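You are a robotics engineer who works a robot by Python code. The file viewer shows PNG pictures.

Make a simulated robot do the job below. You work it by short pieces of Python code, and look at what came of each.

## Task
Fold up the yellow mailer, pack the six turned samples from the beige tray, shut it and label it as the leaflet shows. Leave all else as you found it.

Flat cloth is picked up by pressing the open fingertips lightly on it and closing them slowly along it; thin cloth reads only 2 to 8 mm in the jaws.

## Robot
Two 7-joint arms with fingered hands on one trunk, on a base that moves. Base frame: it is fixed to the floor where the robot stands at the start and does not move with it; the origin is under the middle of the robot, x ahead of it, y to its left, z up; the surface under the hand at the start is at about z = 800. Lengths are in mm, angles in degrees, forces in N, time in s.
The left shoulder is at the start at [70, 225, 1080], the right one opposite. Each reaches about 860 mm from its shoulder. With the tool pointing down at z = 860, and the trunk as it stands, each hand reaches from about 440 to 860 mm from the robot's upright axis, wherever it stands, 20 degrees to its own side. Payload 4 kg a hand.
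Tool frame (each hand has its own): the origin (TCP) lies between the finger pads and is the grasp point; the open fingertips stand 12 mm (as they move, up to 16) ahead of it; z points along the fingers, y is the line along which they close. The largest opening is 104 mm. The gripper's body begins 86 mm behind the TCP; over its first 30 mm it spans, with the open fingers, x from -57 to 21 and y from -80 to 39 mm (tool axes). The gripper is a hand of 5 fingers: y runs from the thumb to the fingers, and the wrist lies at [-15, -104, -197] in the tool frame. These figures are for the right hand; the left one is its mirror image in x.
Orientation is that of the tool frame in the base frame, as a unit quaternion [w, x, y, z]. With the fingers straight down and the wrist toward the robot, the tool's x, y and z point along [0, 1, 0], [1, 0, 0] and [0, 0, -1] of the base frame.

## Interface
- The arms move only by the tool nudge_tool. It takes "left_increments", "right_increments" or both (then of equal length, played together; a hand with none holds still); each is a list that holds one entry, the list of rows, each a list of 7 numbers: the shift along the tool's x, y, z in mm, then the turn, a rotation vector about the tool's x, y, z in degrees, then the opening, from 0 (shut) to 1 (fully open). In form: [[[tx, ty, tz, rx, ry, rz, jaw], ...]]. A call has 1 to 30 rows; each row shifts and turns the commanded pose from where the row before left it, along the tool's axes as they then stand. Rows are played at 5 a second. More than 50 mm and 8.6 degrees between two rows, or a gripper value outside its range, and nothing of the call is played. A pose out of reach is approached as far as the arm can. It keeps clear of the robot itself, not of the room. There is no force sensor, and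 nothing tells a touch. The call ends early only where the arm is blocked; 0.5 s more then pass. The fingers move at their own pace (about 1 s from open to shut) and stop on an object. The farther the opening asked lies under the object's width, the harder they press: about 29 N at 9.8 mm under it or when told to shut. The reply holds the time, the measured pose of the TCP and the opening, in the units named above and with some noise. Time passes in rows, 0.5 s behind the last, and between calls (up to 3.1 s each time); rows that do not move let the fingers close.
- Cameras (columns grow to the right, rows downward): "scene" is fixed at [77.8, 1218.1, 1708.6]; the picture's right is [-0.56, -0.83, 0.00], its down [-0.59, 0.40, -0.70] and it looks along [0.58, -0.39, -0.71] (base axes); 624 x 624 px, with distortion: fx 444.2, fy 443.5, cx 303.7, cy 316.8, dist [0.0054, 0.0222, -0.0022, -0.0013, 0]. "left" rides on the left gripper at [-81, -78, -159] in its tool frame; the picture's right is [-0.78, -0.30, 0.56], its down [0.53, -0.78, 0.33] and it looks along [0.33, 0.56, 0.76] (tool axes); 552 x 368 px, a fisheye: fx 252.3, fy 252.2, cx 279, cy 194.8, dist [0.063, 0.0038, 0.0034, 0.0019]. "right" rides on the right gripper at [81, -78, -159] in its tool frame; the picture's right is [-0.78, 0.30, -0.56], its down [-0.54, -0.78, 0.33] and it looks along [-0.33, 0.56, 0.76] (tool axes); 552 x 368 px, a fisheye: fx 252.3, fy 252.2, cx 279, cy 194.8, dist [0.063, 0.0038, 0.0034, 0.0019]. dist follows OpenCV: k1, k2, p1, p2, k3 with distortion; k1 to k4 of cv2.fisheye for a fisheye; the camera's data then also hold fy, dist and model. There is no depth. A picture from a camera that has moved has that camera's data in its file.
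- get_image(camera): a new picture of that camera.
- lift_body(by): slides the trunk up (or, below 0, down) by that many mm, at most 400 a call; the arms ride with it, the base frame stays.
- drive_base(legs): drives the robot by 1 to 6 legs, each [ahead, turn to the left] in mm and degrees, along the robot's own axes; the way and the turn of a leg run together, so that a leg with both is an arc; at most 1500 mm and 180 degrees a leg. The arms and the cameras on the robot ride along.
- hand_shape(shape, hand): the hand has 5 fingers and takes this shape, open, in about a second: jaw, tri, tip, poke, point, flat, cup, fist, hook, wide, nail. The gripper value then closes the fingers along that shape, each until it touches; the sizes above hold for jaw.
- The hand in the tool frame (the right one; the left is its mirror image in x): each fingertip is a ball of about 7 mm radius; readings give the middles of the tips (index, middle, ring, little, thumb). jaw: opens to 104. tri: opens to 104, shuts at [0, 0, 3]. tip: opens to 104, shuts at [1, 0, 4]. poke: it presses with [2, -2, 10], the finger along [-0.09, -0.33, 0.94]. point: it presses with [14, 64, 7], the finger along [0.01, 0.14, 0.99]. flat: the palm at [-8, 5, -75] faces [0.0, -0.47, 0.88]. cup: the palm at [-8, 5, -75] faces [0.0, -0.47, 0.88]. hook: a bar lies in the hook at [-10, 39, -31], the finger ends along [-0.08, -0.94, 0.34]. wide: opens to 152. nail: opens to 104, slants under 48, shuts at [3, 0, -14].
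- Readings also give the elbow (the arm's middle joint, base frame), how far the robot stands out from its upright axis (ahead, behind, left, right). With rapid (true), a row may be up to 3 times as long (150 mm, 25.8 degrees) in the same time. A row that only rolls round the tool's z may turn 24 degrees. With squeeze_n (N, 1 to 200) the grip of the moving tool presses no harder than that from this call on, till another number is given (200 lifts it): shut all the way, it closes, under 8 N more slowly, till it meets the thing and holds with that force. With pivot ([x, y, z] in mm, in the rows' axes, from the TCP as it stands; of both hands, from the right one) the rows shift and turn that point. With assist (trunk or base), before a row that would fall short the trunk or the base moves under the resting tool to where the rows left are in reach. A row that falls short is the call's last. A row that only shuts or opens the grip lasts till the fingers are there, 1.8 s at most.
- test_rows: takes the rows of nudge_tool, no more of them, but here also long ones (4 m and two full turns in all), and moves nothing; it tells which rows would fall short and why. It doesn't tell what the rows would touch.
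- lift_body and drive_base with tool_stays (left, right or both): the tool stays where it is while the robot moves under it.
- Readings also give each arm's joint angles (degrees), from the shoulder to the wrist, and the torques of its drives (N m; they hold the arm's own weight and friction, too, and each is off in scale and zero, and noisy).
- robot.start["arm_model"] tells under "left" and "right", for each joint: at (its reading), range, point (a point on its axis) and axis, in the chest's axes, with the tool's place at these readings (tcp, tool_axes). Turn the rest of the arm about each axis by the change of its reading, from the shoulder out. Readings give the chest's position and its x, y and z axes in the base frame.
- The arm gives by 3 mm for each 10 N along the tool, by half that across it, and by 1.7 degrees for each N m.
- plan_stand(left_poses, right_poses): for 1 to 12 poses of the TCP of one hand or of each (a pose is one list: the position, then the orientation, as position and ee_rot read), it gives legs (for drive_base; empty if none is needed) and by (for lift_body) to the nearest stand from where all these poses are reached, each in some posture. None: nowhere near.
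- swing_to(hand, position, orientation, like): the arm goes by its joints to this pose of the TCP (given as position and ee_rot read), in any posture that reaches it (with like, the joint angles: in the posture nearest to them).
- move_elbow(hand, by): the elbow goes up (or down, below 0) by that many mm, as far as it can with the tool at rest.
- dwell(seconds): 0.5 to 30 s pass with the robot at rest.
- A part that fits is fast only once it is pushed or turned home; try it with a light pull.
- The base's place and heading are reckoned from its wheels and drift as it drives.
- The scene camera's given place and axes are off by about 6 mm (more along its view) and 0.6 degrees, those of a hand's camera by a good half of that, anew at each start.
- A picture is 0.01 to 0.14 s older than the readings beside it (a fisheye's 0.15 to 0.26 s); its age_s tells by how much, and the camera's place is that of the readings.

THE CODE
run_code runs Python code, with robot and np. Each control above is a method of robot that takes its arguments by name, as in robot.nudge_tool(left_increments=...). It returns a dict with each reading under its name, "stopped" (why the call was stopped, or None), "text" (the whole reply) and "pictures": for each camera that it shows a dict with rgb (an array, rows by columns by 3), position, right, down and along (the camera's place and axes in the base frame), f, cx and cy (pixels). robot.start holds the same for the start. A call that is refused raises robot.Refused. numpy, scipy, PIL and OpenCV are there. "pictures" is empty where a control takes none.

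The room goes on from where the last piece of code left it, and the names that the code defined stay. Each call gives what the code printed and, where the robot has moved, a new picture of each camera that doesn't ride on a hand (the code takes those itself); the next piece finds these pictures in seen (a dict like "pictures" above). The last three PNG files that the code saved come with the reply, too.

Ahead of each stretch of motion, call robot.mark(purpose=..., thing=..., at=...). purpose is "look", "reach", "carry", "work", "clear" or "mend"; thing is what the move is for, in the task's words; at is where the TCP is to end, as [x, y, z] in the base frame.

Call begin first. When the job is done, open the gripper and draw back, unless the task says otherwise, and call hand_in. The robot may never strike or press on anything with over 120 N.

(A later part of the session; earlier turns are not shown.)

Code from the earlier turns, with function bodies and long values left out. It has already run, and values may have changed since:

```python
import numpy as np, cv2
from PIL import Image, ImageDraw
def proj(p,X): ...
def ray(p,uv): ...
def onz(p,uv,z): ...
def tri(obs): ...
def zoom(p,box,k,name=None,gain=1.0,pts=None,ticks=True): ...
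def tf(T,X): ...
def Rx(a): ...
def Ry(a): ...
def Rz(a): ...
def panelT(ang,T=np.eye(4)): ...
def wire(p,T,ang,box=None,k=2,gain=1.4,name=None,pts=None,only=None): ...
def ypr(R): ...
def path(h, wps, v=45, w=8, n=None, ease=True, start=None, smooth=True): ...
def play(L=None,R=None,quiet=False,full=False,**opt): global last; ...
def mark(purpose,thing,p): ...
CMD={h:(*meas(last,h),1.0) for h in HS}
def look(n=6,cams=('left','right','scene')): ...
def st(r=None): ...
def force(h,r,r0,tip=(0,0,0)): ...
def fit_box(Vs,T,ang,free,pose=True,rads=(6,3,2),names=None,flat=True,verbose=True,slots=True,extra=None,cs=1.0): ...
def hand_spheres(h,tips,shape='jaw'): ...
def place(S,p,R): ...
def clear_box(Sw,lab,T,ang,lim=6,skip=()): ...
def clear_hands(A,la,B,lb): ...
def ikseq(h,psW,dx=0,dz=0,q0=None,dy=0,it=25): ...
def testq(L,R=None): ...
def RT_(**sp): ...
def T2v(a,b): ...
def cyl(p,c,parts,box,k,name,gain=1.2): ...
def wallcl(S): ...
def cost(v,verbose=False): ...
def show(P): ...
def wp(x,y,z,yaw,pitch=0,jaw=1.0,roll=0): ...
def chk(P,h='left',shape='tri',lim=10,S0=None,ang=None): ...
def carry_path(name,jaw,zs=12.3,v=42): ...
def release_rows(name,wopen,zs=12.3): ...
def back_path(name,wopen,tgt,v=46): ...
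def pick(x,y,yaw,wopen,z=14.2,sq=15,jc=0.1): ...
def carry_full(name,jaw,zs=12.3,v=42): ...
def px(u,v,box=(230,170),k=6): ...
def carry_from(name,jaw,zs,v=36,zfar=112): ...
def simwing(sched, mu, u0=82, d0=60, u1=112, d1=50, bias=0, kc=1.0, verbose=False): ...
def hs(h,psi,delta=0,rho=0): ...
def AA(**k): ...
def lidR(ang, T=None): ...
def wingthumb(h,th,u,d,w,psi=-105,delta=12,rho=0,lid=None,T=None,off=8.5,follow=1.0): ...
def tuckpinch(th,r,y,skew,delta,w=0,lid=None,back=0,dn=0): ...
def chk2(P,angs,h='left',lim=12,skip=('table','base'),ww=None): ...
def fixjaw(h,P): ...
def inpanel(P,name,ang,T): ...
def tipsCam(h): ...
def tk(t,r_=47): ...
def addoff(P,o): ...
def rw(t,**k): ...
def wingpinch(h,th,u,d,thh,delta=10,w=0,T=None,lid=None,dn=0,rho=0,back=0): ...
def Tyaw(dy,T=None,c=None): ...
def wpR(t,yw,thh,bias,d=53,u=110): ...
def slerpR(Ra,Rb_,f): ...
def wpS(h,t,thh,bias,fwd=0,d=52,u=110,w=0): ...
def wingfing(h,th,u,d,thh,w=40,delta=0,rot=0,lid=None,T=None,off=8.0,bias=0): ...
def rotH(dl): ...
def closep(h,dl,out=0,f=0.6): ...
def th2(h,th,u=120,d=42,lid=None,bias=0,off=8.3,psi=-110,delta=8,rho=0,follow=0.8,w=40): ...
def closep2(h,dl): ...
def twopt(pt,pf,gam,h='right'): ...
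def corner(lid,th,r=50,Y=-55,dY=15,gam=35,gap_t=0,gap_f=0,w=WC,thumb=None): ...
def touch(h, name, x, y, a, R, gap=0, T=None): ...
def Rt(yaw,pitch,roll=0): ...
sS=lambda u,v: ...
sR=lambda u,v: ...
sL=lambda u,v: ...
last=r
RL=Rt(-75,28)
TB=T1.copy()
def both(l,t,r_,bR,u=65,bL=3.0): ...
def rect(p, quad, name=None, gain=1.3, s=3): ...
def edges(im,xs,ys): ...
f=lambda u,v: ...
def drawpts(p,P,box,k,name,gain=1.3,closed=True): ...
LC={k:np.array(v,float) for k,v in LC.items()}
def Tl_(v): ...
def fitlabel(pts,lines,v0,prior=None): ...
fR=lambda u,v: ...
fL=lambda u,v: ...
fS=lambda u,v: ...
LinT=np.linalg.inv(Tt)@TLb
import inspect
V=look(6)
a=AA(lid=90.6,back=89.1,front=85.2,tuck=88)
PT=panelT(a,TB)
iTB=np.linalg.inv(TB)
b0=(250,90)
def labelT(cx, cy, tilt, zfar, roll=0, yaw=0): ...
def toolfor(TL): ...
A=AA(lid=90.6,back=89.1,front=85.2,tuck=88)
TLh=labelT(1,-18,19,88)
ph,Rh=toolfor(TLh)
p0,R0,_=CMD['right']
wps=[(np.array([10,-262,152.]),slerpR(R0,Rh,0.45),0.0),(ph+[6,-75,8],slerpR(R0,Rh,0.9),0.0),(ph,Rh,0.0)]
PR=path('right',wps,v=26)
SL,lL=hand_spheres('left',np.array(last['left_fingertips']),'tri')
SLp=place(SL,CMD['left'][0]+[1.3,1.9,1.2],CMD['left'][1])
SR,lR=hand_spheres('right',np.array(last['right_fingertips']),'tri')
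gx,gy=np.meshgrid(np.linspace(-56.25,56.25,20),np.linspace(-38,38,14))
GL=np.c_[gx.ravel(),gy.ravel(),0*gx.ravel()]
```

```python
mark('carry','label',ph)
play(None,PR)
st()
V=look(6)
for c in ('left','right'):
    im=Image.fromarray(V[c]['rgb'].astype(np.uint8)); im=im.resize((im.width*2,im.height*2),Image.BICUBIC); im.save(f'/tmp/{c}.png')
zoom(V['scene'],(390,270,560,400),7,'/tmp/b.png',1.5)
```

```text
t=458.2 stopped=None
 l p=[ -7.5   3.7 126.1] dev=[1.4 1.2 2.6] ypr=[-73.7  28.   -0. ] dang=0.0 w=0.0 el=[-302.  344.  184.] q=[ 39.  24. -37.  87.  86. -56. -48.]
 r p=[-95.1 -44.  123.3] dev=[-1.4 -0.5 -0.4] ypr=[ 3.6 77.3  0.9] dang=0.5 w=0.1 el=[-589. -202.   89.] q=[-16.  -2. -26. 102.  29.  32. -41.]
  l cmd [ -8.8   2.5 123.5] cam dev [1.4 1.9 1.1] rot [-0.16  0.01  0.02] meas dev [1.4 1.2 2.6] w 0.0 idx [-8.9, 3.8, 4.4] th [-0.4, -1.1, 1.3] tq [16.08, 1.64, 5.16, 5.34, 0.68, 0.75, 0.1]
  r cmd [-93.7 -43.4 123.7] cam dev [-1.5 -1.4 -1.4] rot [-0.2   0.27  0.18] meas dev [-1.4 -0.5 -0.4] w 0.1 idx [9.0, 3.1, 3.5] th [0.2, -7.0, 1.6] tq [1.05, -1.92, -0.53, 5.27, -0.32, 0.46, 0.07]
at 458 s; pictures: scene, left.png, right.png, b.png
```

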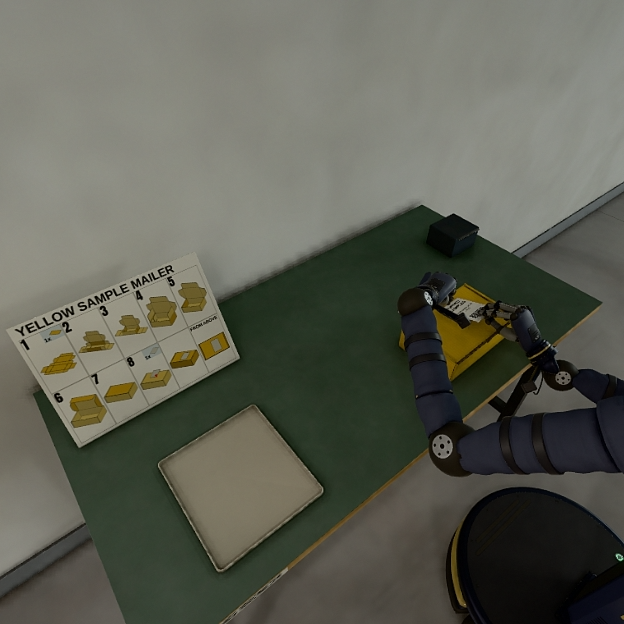

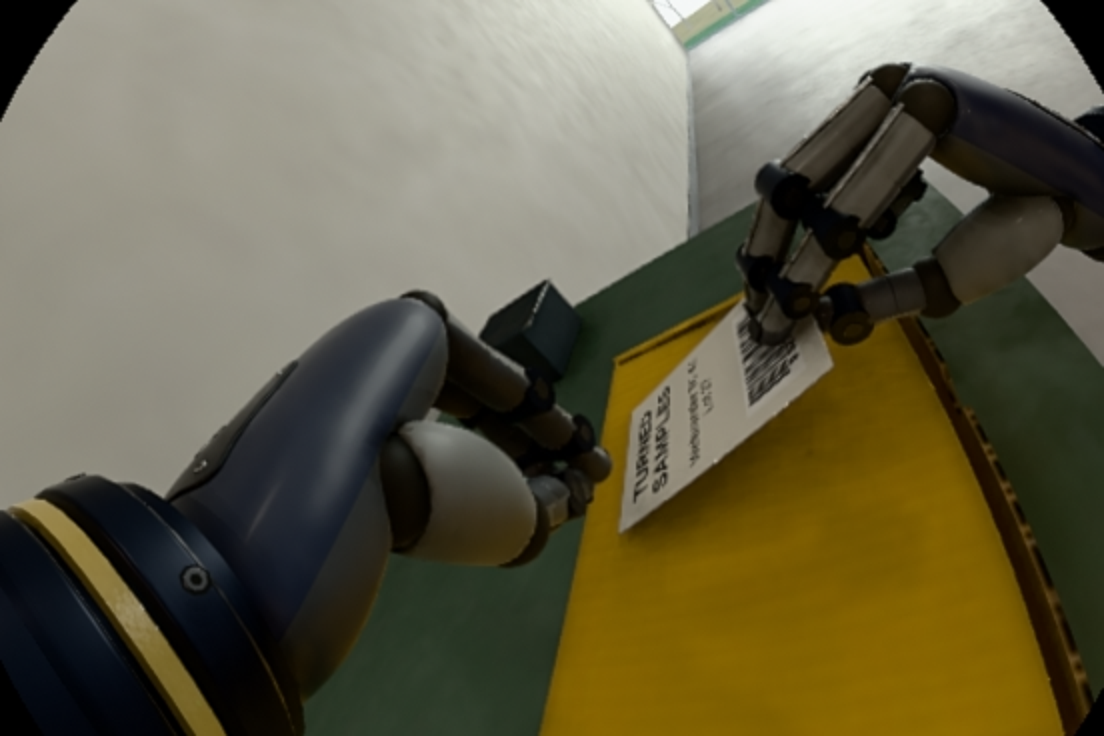

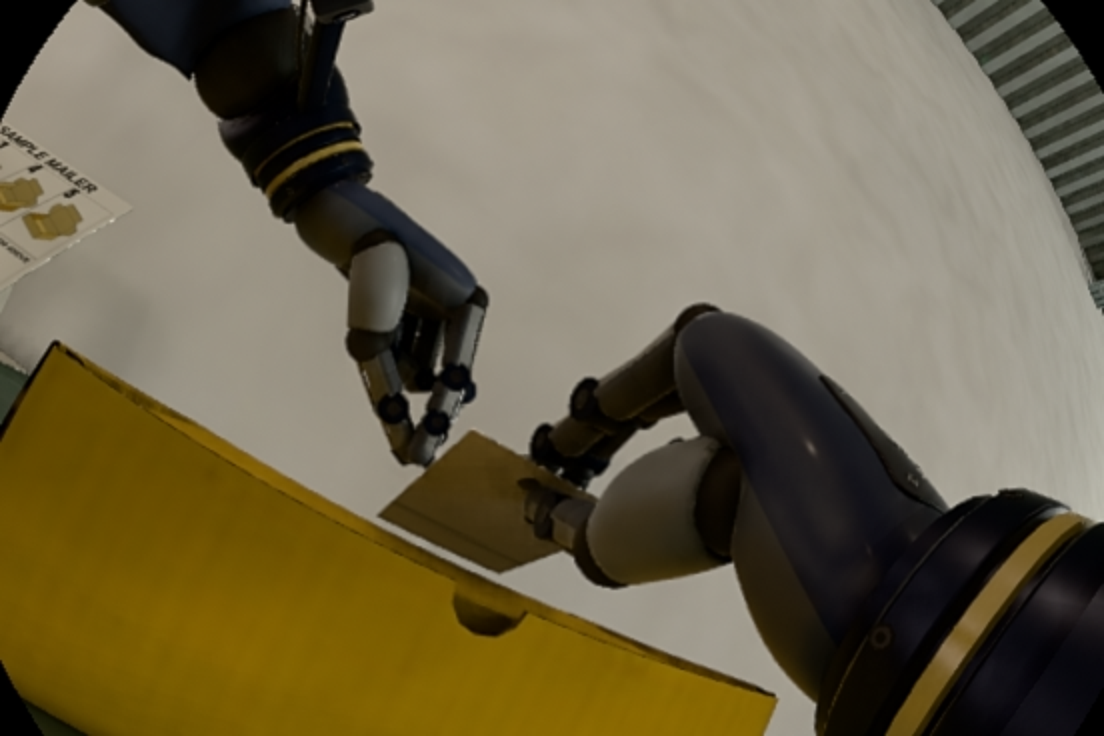

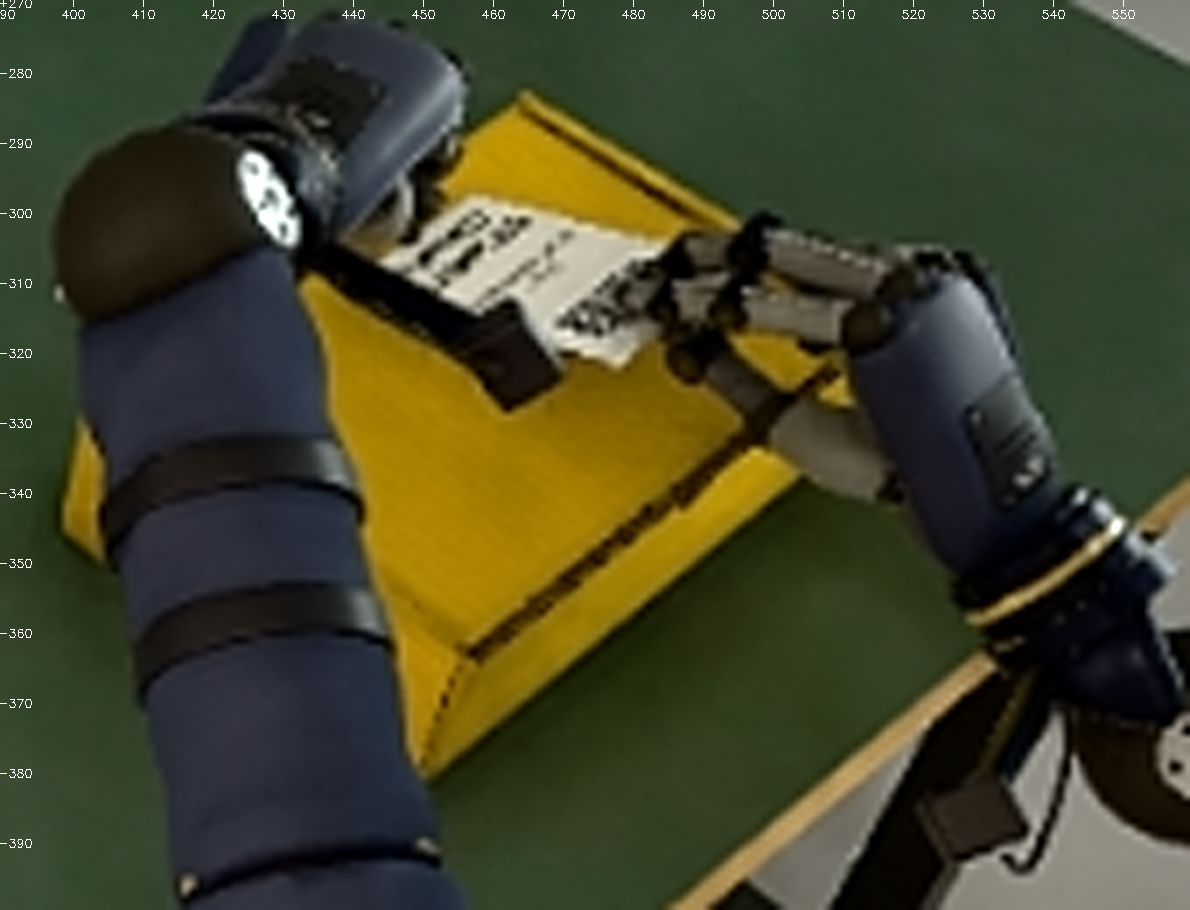

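```python
zoom(V['left'],(295,135,435,275),8,'/tmp/a.png',1.4)
zoom(V['right'],(175,200,305,330),8,'/tmp/b.png',2.0)
zoom(V['right'],(0,150,400,368),3,'/tmp/c.png',2.0)
```

```text
at 458 s; pictures: a.png, b.png, c.png
```

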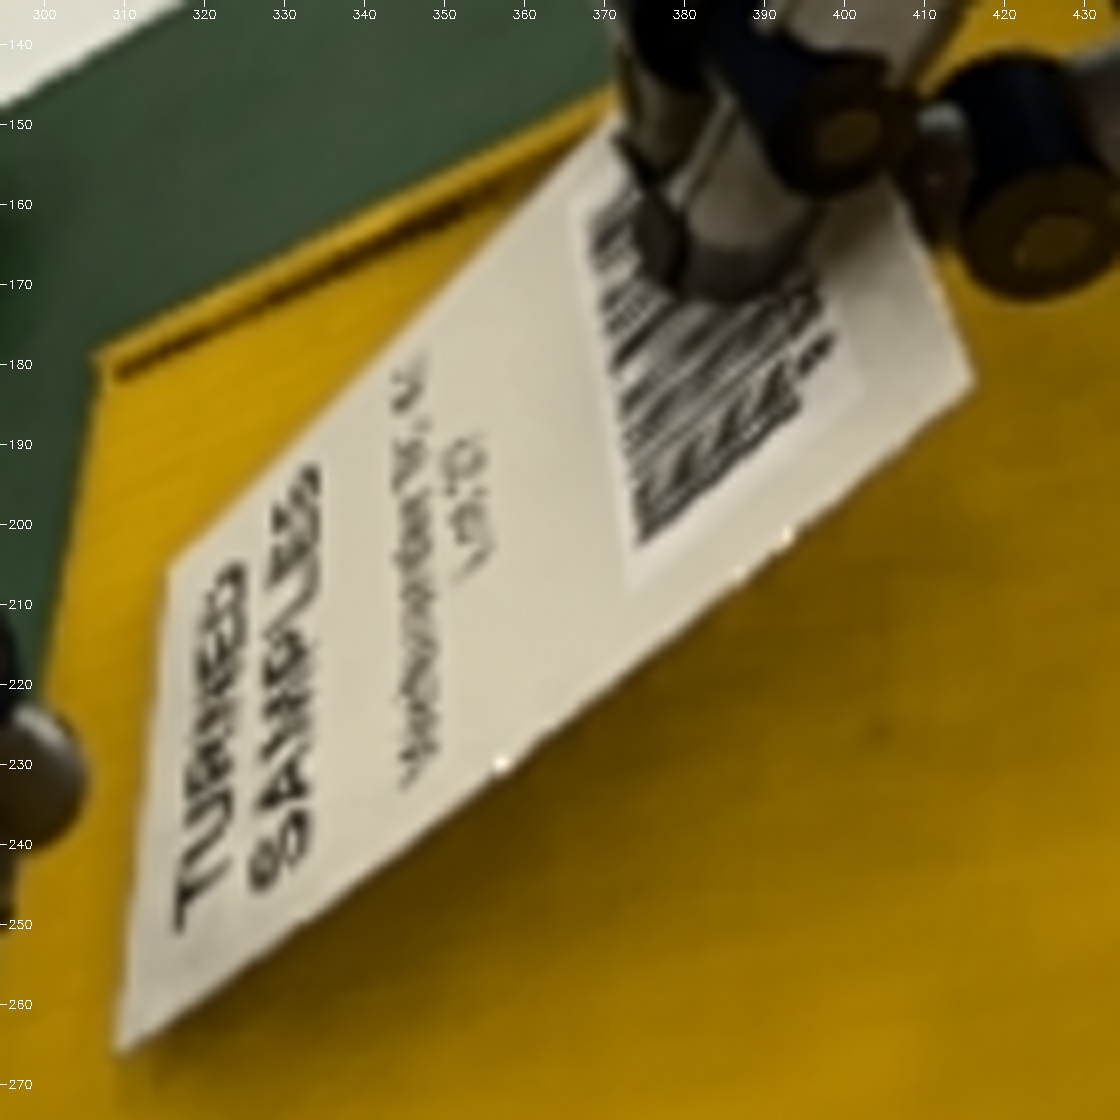

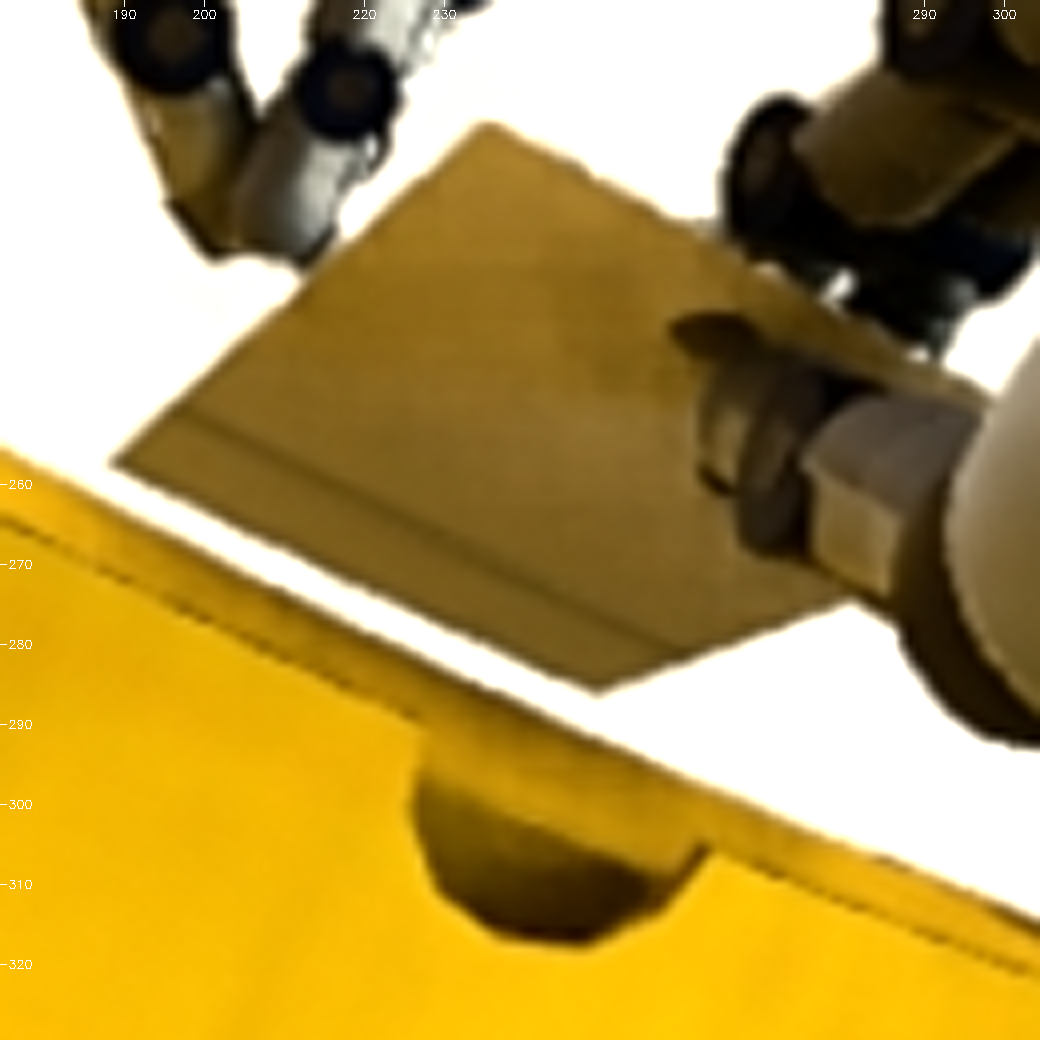

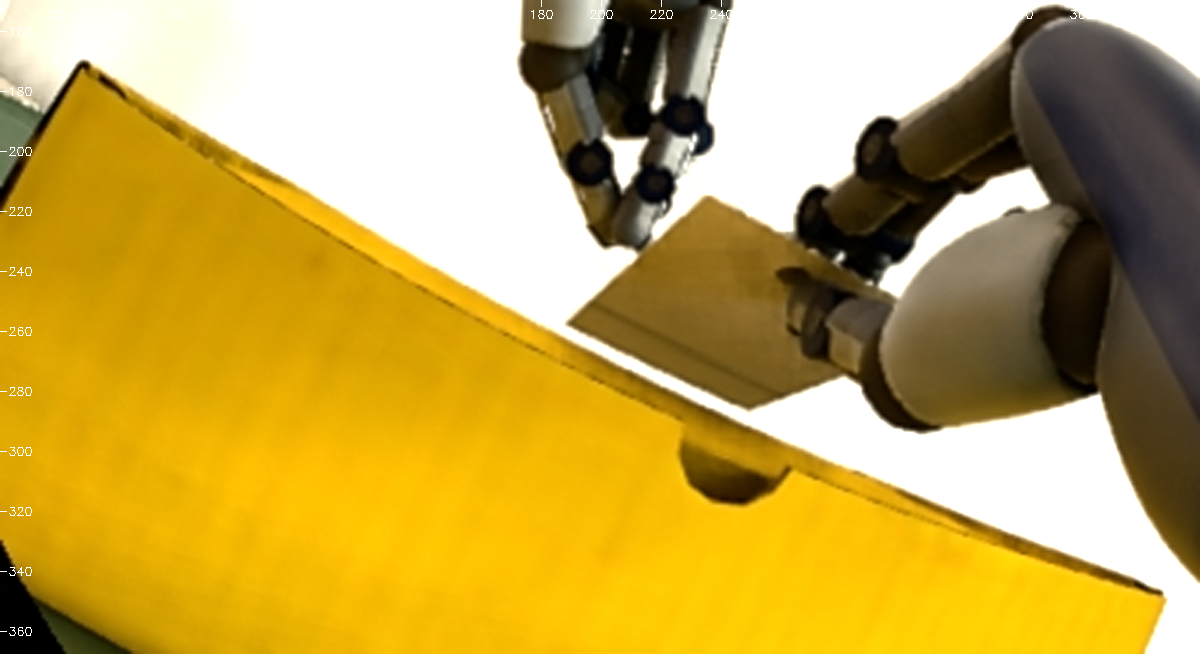

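```python
Lp,Rp,Sp_=V['left'],V['right'],V['scene']
bl=(295,135); br=(175,200); bs=(390,270)
pts=[(Lp,'FL',px(114,1058,bl,8),1),(Lp,'FR',px(168,567,bl,8),1),(Lp,'NL',px(977,383,bl,8),1),
     (Rp,'FL',px(106,463,br,8),1),(Rp,'FR',px(597,696,br,8),1),(Rp,'NL',px(486,118,br,8),1),
     (Sp_,'FR',px(472,194,bs,7),.7),(Sp_,'NL',px(622,368,bs,7),.7)]
v0=np.r_[TLh[:3,3],0,19,1.5]
TLn=fitlabel(pts,[],v0)
for k in LC: print(k,np.round(tf(iTB,tf(TLn,LC[k])),1))
def T3(obs):
    r=tri(obs); r=np.ravel(r[0]) if isinstance(r,tuple) else np.ravel(r); return np.round(tf(iTB,r),1),[np.round(proj(p,r[None])[0]-uv,1) for p,uv in obs]
for k in ('FL','FR','NL'): print(k,T3([(p,np.array(uv)) for p,kk,uv,w in pts if kk==k]))
bc=(0,150)
print('front L',T3([(Rp,np.array(px(88,63,bc,3))),(Sp_,np.array(px(467,657,bs,7)))]))
# rays of the right camera on the plane of the front wall's top edge
for X in (-86,-89):
  for n_,uv in dict(FLc=px(90,65,bc,3),nL=px(425,720,br,8),nR=px(708,848,br,8),nB=px(550,945,br,8),FRc=px(1165,597,bc,3)).items():
    d=np.ravel(ray(Rp,uv)); o=tf(iTB,Rp['position']); d=iTB[:3,:3]@d; print(X,n_,np.round(o+d*(X-o[0])/d[0],1))
print(tf(iTB,Rp['position']),tf(iTB,Lp['position']))
```

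```text
[-52.1 -41.2 104.2  -0.5  20.3   2.8] [ 1.1 -1.9  0.6 -0.6 -0.9 -1.3 -1.1 -0.8 -1.2 -0.6 -1.9  1.1 -0.3  0.1 -0.6 -0.3]
FL [55.4 21.6 82.8]
FR [ 57.2 -54.4  83.4]
NR [-48.2 -56.7 122.5]
NL [-50.1  19.3 121.9]
FL (array([57.5, 20.9, 81.9]), [array([-0.2, -1.4]), array([-1.2,  0.1])])
FR (array([ 57.5, -55.6,  83.1]), [array([ 0.6, -1. ]), array([-0.5,  0.1]), array([-0.3, -0.1])])
NL (array([-51.4,  19.4, 122. ]), [array([ 1.1, -2.3]), array([-1.3,  0.7]), array([-0.3, -0.2])])
front L (array([-83. , 130.3,  78.6]), [array([-0.6,  0.1]), array([ 0. , -0.1])])
-86 FLc [-86.  127.7  78.9]
-86 nL [-86.   12.1  77.7]
-86 nR [-86.  -10.1  77.4]
-86 nB [-86.   -2.5  67.3]
-86 FRc [ -86.  -126.1   77.6]
-89 FLc [-89. 126.  79.]
-89 nL [-89.   13.   77.9]
-89 nR [-89.   -8.7  77.5]
-89 nB [-89.   -1.1  67.7]
-89 FRc [ -89.  -121.9   77.7]
[-214.386   53.858   84.204] [-59.881 142.012 224.532]
at 458 s; pictures: none, as the robot has not moved
```

```python
TB[:3,3]+=TB[:3,:3]@np.array([0,0.9,0]); iTB=np.linalg.inv(TB)
p0,R0,_=CMD['right']; c=TLn[:3,3]
Rn=Rz(-1.0)@R0; pn=c+Rz(-1.0)@(p0-c)+TB[:3,:3]@np.array([0.3,0.6,-6.0])
pl=tf(TB,np.array([56.,-18,99.]))-np.array([1.4,1.0,0])
PL=path('left',[(CMD['left'][0]*0.45+pl*0.55+[0,0,5],RL,0.0),(pl,RL,0.0)],n=6)
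PR=path('right',[(pn,Rn,0.0)],n=6)
for (p,R,j),(p2,R2,_) in zip(PL,PR): print(np.round(tf(iTB,p),1),np.round(tf(iTB,p2),1),clear_hands(place(SL,p,R),lL,place(SR,p2,R2),lR))
print(np.round(tf(iTB,pl+np.array(last['left_fingertips'])@RL.T),1))
rfree=last; 
if testq(PL,PR):
    mark('carry','label',pn); play(PL,PR); st()
    V=look(6); print(force('right',last,rfree))
    zoom(V['left'],(250,100,552,368),4,'/tmp/a.png',1.4)
    zoom(V['right'],(175,200,305,330),8,'/tmp/b.png',1.6)
```

```text
[ 48.6  19.9 121.2] [-38.  -19.4 121.7] (65, 'index', 'index')
[ 50.   11.2 118.8] [-38.  -19.1 120.6] (64, 'index', 'index')
[ 51.6   0.5 114.4] [-37.9 -18.8 119.2] (63, 'index', 'index')
[ 53.1  -9.2 108.2] [-37.8 -18.5 117.7] (64, 'index', 'index')
[ 54.1 -16.  102.1] [-37.8 -18.3 116.7] (64, 'index', 'middle')
[ 54.6 -19.   99. ] [-37.8 -18.2 116.2] (64, 'index', 'middle')
[[ 47.4 -26.5  96.9]
 [ 64.1 -20.7  97. ]
 [ 69.9  20.6 153.9]
 [ 80.8  27.2 157.3]
 [ 54.1 -18.7  97.3]]
OK
t=459.7 stopped=None
 l p=[  1.  -40.5 103.1] dev=[ 2.1 -0.1  2.6] ypr=[-73.9  28.   -0.1] dang=0.2 w=0.0 el=[-292.  309.  176.] q=[ 40.  18. -40.  80.  82. -53. -49.]
 r p=[-93.4 -44.2 118.9] dev=[-0.  -2.1  1.2] ypr=[ 2.3 77.6  1.4] dang=0.2 w=0.1 el=[-583. -205.   85.] q=[-14.  -2. -28. 101.  33.  35. -44.]
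  l cmd [ -1.1 -40.4 100.5] cam dev [1.9 0.8 2.1] rot [-0.01  0.03 -0.05] meas dev [ 2.1 -0.1  2.6] w 0.0 idx [-8.9, 3.8, 4.4] th [-0.4, -1.1, 1.3] tq [16.92, 0.04, 4.85, 5.94, 0.59, 0.83, 0.08]
  r cmd [-93.4 -42.1 117.7] cam dev [ 0.5 -1.5  0.9] rot [ 0.25 -0.11  0.21] meas dev [-0.  -2.1  1.2] w 0.1 idx [9.0, 3.1, 3.5] th [1.3, -7.5, 1.7] tq [1.47, -2.14, -0.48, 5.1, -0.32, 0.43, 0.04]
[-1.1 -0.2  0.1]
at 460 s; pictures: scene, a.png, b.png
```

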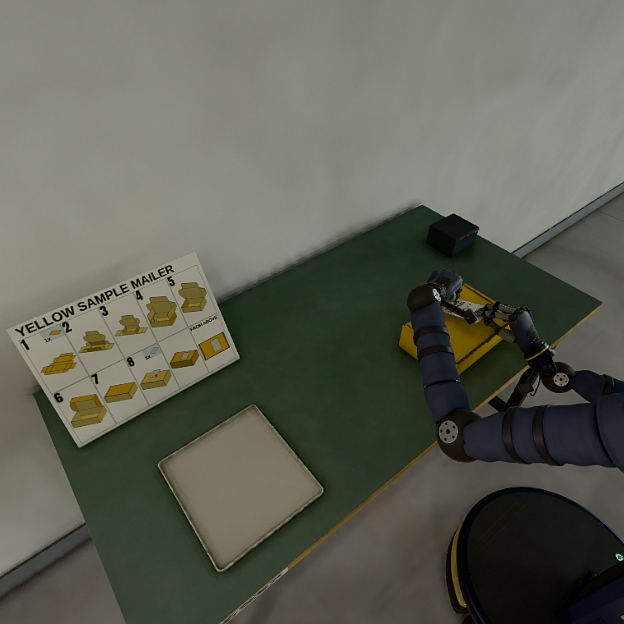

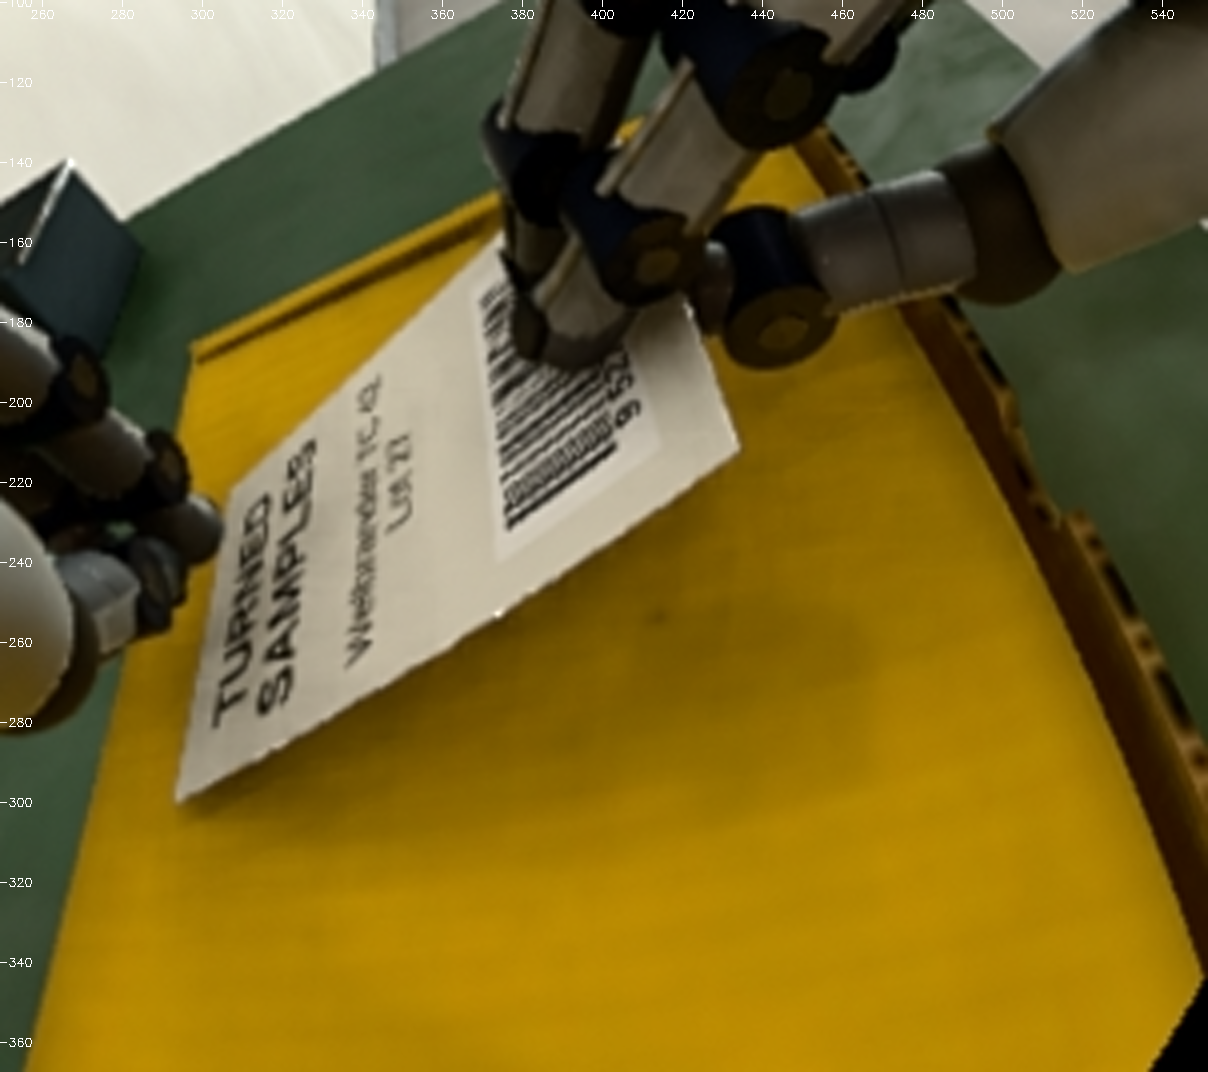

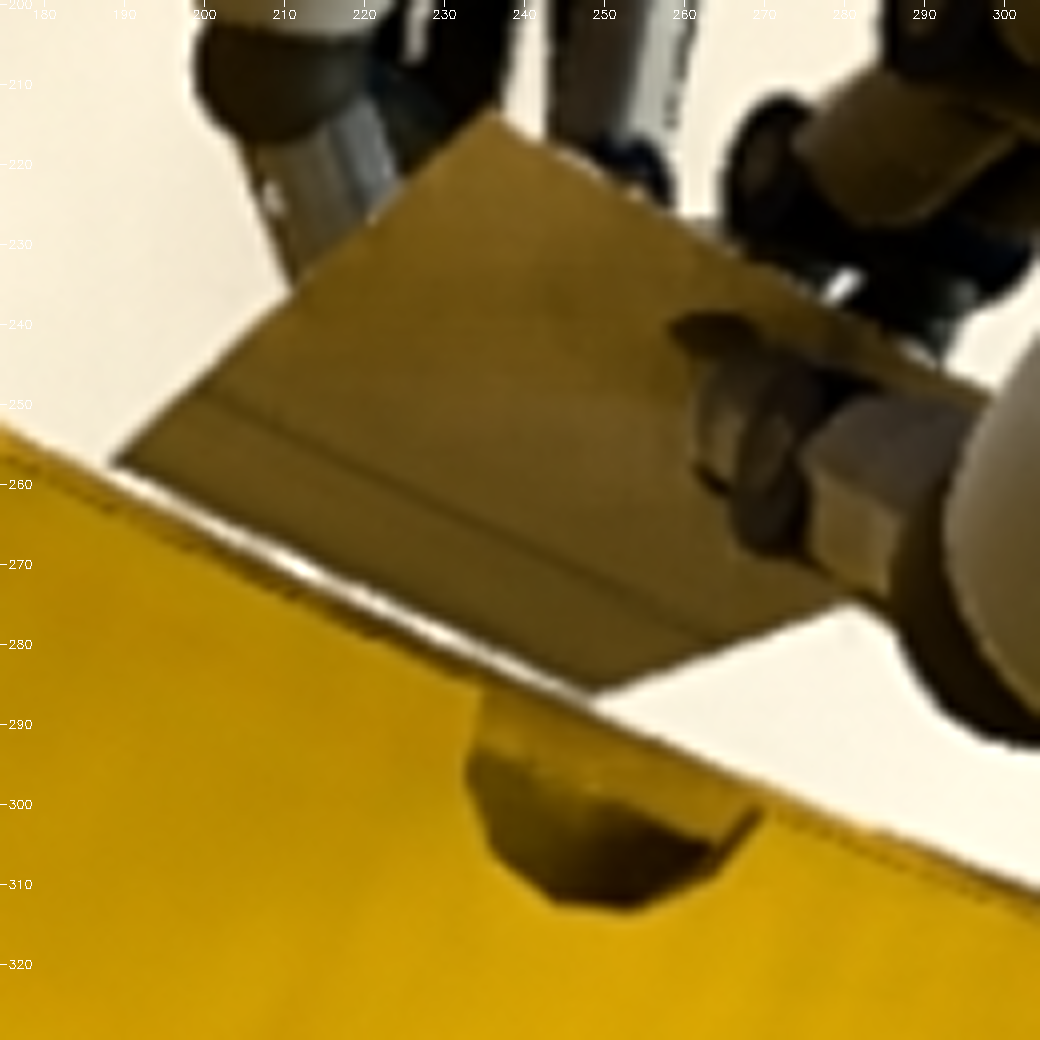

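```python
Lp,Rp,Sp_=V['left'],V['right'],V['scene']
bl=(250,100)
pts=[(Lp,'FL',px(174,804,bl,4),1),(Lp,'FR',px(232,489,bl,4),1),(Lp,'NL',px(742,448,bl,4),1),
     (Rp,'FL',px(106,463,br,8),1),(Rp,'FR',px(597,699,br,8),1),(Rp,'NL',px(490,110,br,8),1)]
TLn=fitlabel(pts,[],np.r_[TLn[:3,3],0,19,1.5])
for k in LC: print(k,np.round(tf(iTB,tf(TLn,LC[k])),1))
for k in ('FL','FR','NL'): print(k,T3([(p,np.array(uv)) for p,kk,uv,w in pts if kk==k]))
for z in (79.5,77.5):
  for n_,(u,v) in dict(hinge0=(186,385),hinge1=(125,680),hinge2=(24,1070),FL=(174,804),FR=(232,489),wallBR=(193,345)).items():
    print(z,n_,np.round(tf(iTB,onz(Lp,px(u,v,bl,4),z)),1))
print(np.round(tf(iTB,tipsCam('left')),1)); print(np.round(tf(iTB,tipsCam('right')),1))
```

```text
[-51.7 -40.8 100.9   0.5  20.5   1.5] [ 0.3 -0.4 -0.1 -0.1 -0.1 -0.8 -0.4 -0.4 -0.1  0.2 -1.4  0.4]
FL [56.8 19.9 80.1]
FR [ 56.5 -56.1  79.5]
NR [-48.9 -56.  118.8]
NL [-48.5  20.  119.4]
FL (array([57.5, 19.6, 79.7]), [array([ 0. , -0.5]), array([-0.3, -0. ])])
FR (array([ 56.3, -55.9,  79.6]), [array([ 0. , -0.1]), array([-0.1,  0. ])])
NL (array([-48.7,  19.8, 119.6]), [array([-0.1, -1.6]), array([-1. ,  0.2])])
79.5 hinge0 [[  79.6 -106.3   78. ]]
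79.5 hinge1 [[ 78.1 -12.5  78. ]]
79.5 hinge2 [[80.4 66.8 78. ]]
79.5 FL [[58.9 18.9 78. ]]
79.5 FR [[ 57.7 -57.7  78. ]]
79.5 wallBR [[  80.3 -124.2   78. ]]
77.5 hinge0 [[  81.8 -109.6   76. ]]
77.5 hinge1 [[ 80.2 -14.3  76. ]]
77.5 hinge2 [[82.5 66.3 76. ]]
77.5 FL [[60.7 17.6 76. ]]
77.5 FR [[ 59.4 -60.2  76. ]]
77.5 wallBR [[  82.5 -127.7   76. ]]
[[ 49.3 -25.8  99. ]
 [ 66.  -20.   99.1]
 [ 71.9  21.3 156. ]
 [ 82.8  27.9 159.4]
 [ 56.  -18.   99.4]]
[[ -33.3  -10.7  119.6]
 [ -32.1  -26.8  119.4]
 [-102.   -45.8  125.7]
 [-106.7  -59.   124.4]
 [ -37.2  -18.2  109.4]]
at 460 s; pictures: none, as the robot has not moved
```

```python
lfree=last
pr=CMD['right'][0]+[0,0,-3.0]; pl=CMD['left'][0]+[-1.2,0,-13.0]
PR=path('right',[(pr,CMD['right'][1],0.0)],n=3); PR=PR+[PR[-1]]*2
PL=path('left',[(pl,RL,0.0)],n=5)
if testq(PL,PR):
    mark('work','label',pl); play(PL,PR); st()
    V=look(6); print(force('left',last,lfree),force('right',last,rfree))
    zoom(V['left'],(250,100,552,368),4,'/tmp/a.png',1.4)
    zoom(V['right'],(175,200,305,330),8,'/tmp/b.png',1.6)
```

```text
OK
t=461.2 stopped=None
 l p=[  0.5 -39.4  94.4] dev=[2.8 1.  6.9] ypr=[-73.7  28.5  -0.1] dang=0.5 w=0.0 el=[-292.  307.  173.] q=[ 39.  18. -40.  80.  83. -52. -51.]
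 r p=[-94.3 -44.5 116.3] dev=[-0.8 -2.4  1.6] ypr=[ 2.5 77.7  1.4] dang=0.3 w=0.1 el=[-580. -206.   82.] q=[-14.  -2. -28. 100.  32.  36. -44.]
  l cmd [ -2.3 -40.4  87.5] cam dev [2.5 0.4 5. ] rot [-0.37 -0.11  0.02] meas dev [2.8 1.  6.9] w 0.0 idx [-8.9, 3.8, 4.4] th [-0.4, -1.1, 1.3] tq [12.76, 1.34, 2.33, 4.28, -0.08, -0.3, -0.02]
  r cmd [-93.4 -42.1 114.7] cam dev [-0.2 -1.6  1. ] rot [ 0.15 -0.12  0.1 ] meas dev [-0.8 -2.4  1.6] w 0.1 idx [9.0, 3.1, 3.5] th [1.3, -7.5, 1.7] tq [2.04, -2.38, -0.41, 5.15, -0.36, 0.56, 0.04]
[ 2.1 -0.5  6.4] [-1.7 -0.1 -0.4]
at 461 s; pictures: scene, a.png, b.png
```

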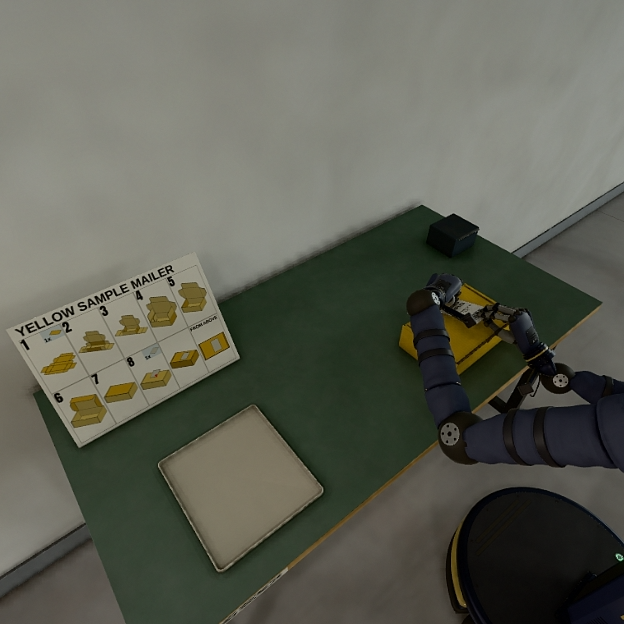

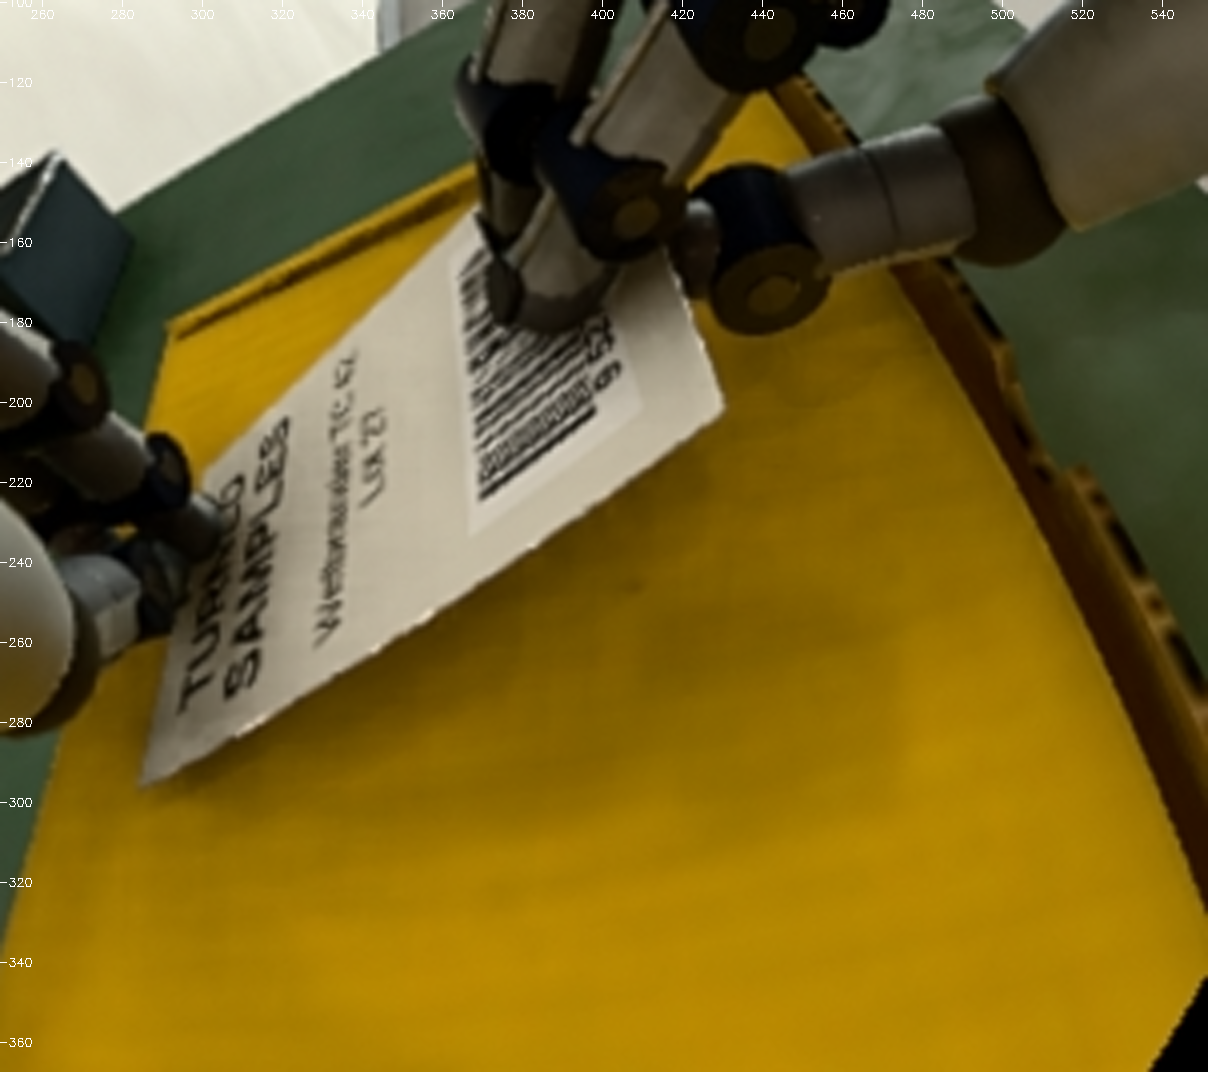

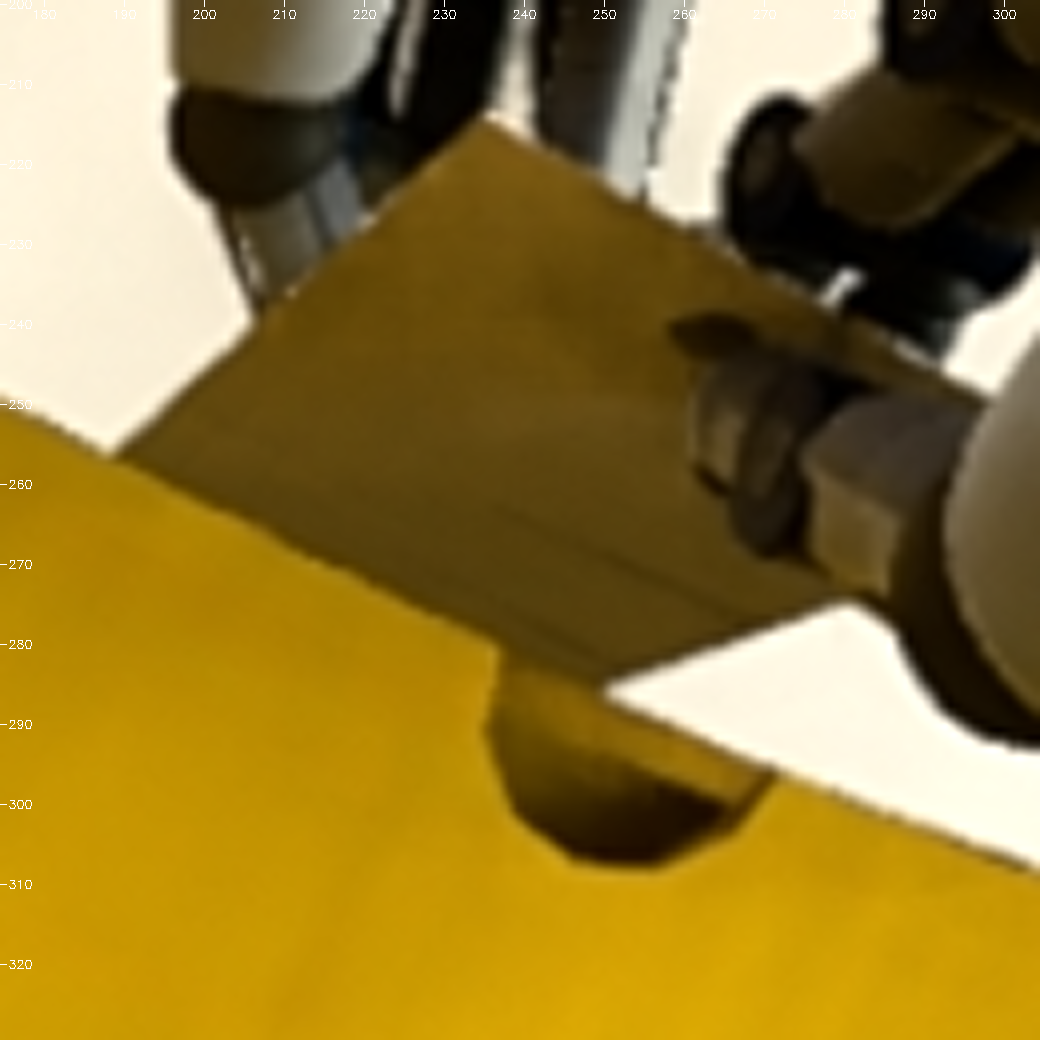

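```python
p0,R0,_=CMD['right']; ex=TB[:3,0]; J=18/104
PR=[(p0+[0,0,1.0],R0,J),(p0+[0,0,2.5]-1*ex,R0,J)]+path('right',[(p0+[0,0,2.5]-45*ex,R0,J)],n=7,start=(p0+[0,0,2.5]-1*ex,R0,J))
l0=CMD['left'][0]; dz=[0,0,0,-.4,-.9,-1.5,-2.5,-3.6,-4.2]
PL=[(l0+[0,0,d],RL,0.0) for d in dz]
print(chk2(PR,A,'right',lim=20))
if testq(PL,PR):
    mark('clear','label',PR[-1][0]); play(PL,PR); st()
    V=look(6); print(force('left',last,lfree),force('right',last,rfree))
    zoom(V['left'],(250,100,552,368),4,'/tmp/a.png',1.4)
    zoom(V['right'],(150,190,330,340),6,'/tmp/b.png',1.6)
    zoom(V['scene'],(390,270,560,400),7,'/tmp/c.png',1.5)
```

```text
{'thumb-front': 9, 'thenar-front': 11, 'thumb-lid': 6, 'thenar-lid': 14, 'thumb-tuck': 10, 'thenar-tuck': 15, 'wrist-table': 16}
OK
t=464.1 stopped=None
 l p=[  0.1 -38.1  90.6] dev=[2.4 2.3 7.3] ypr=[-73.7  28.5   0. ] dang=0.5 w=0.0 el=[-297.  309.  173.] q=[ 39.  18. -40.  79.  83. -52. -51.]
 r p=[-138.2  -46.   118.7] dev=[ 0.2 -2.7  1.5] ypr=[ 2.3 77.6  1.4] dang=0.2 w=17.3 el=[-624. -219.   96.] q=[-21.   1. -30. 106.  31.  38. -44.]
  l cmd [ -2.3 -40.4  83.3] cam dev [1.1 2.  7.3] rot [-0.37 -0.16  0.15] meas dev [2.4 2.3 7.3] w 0.0 idx [-8.9, 4.0, 4.0] th [-0.3, 0.7, 0.3] tq [12.18, 0.25, 1.71, 3.77, -0.1, -0.15, -0.01]
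  r cmd [-138.4  -43.3  117.2] cam dev [-0.9 -3.5  0.1] rot [ 0.22 -0.09  0.05] meas dev [ 0.2 -2.7  1.5] w 17.3 idx [9.3, 15.8, 4.5] th [0.5, -17.2, 3.0] tq [0.5, -1.18, -0.61, 4.61, -0.37, 0.55, 0.07]
[0.8 2.3 8.2] [2.4 0.6 0.8]
at 464 s; pictures: scene, a.png, b.png, c.png
```

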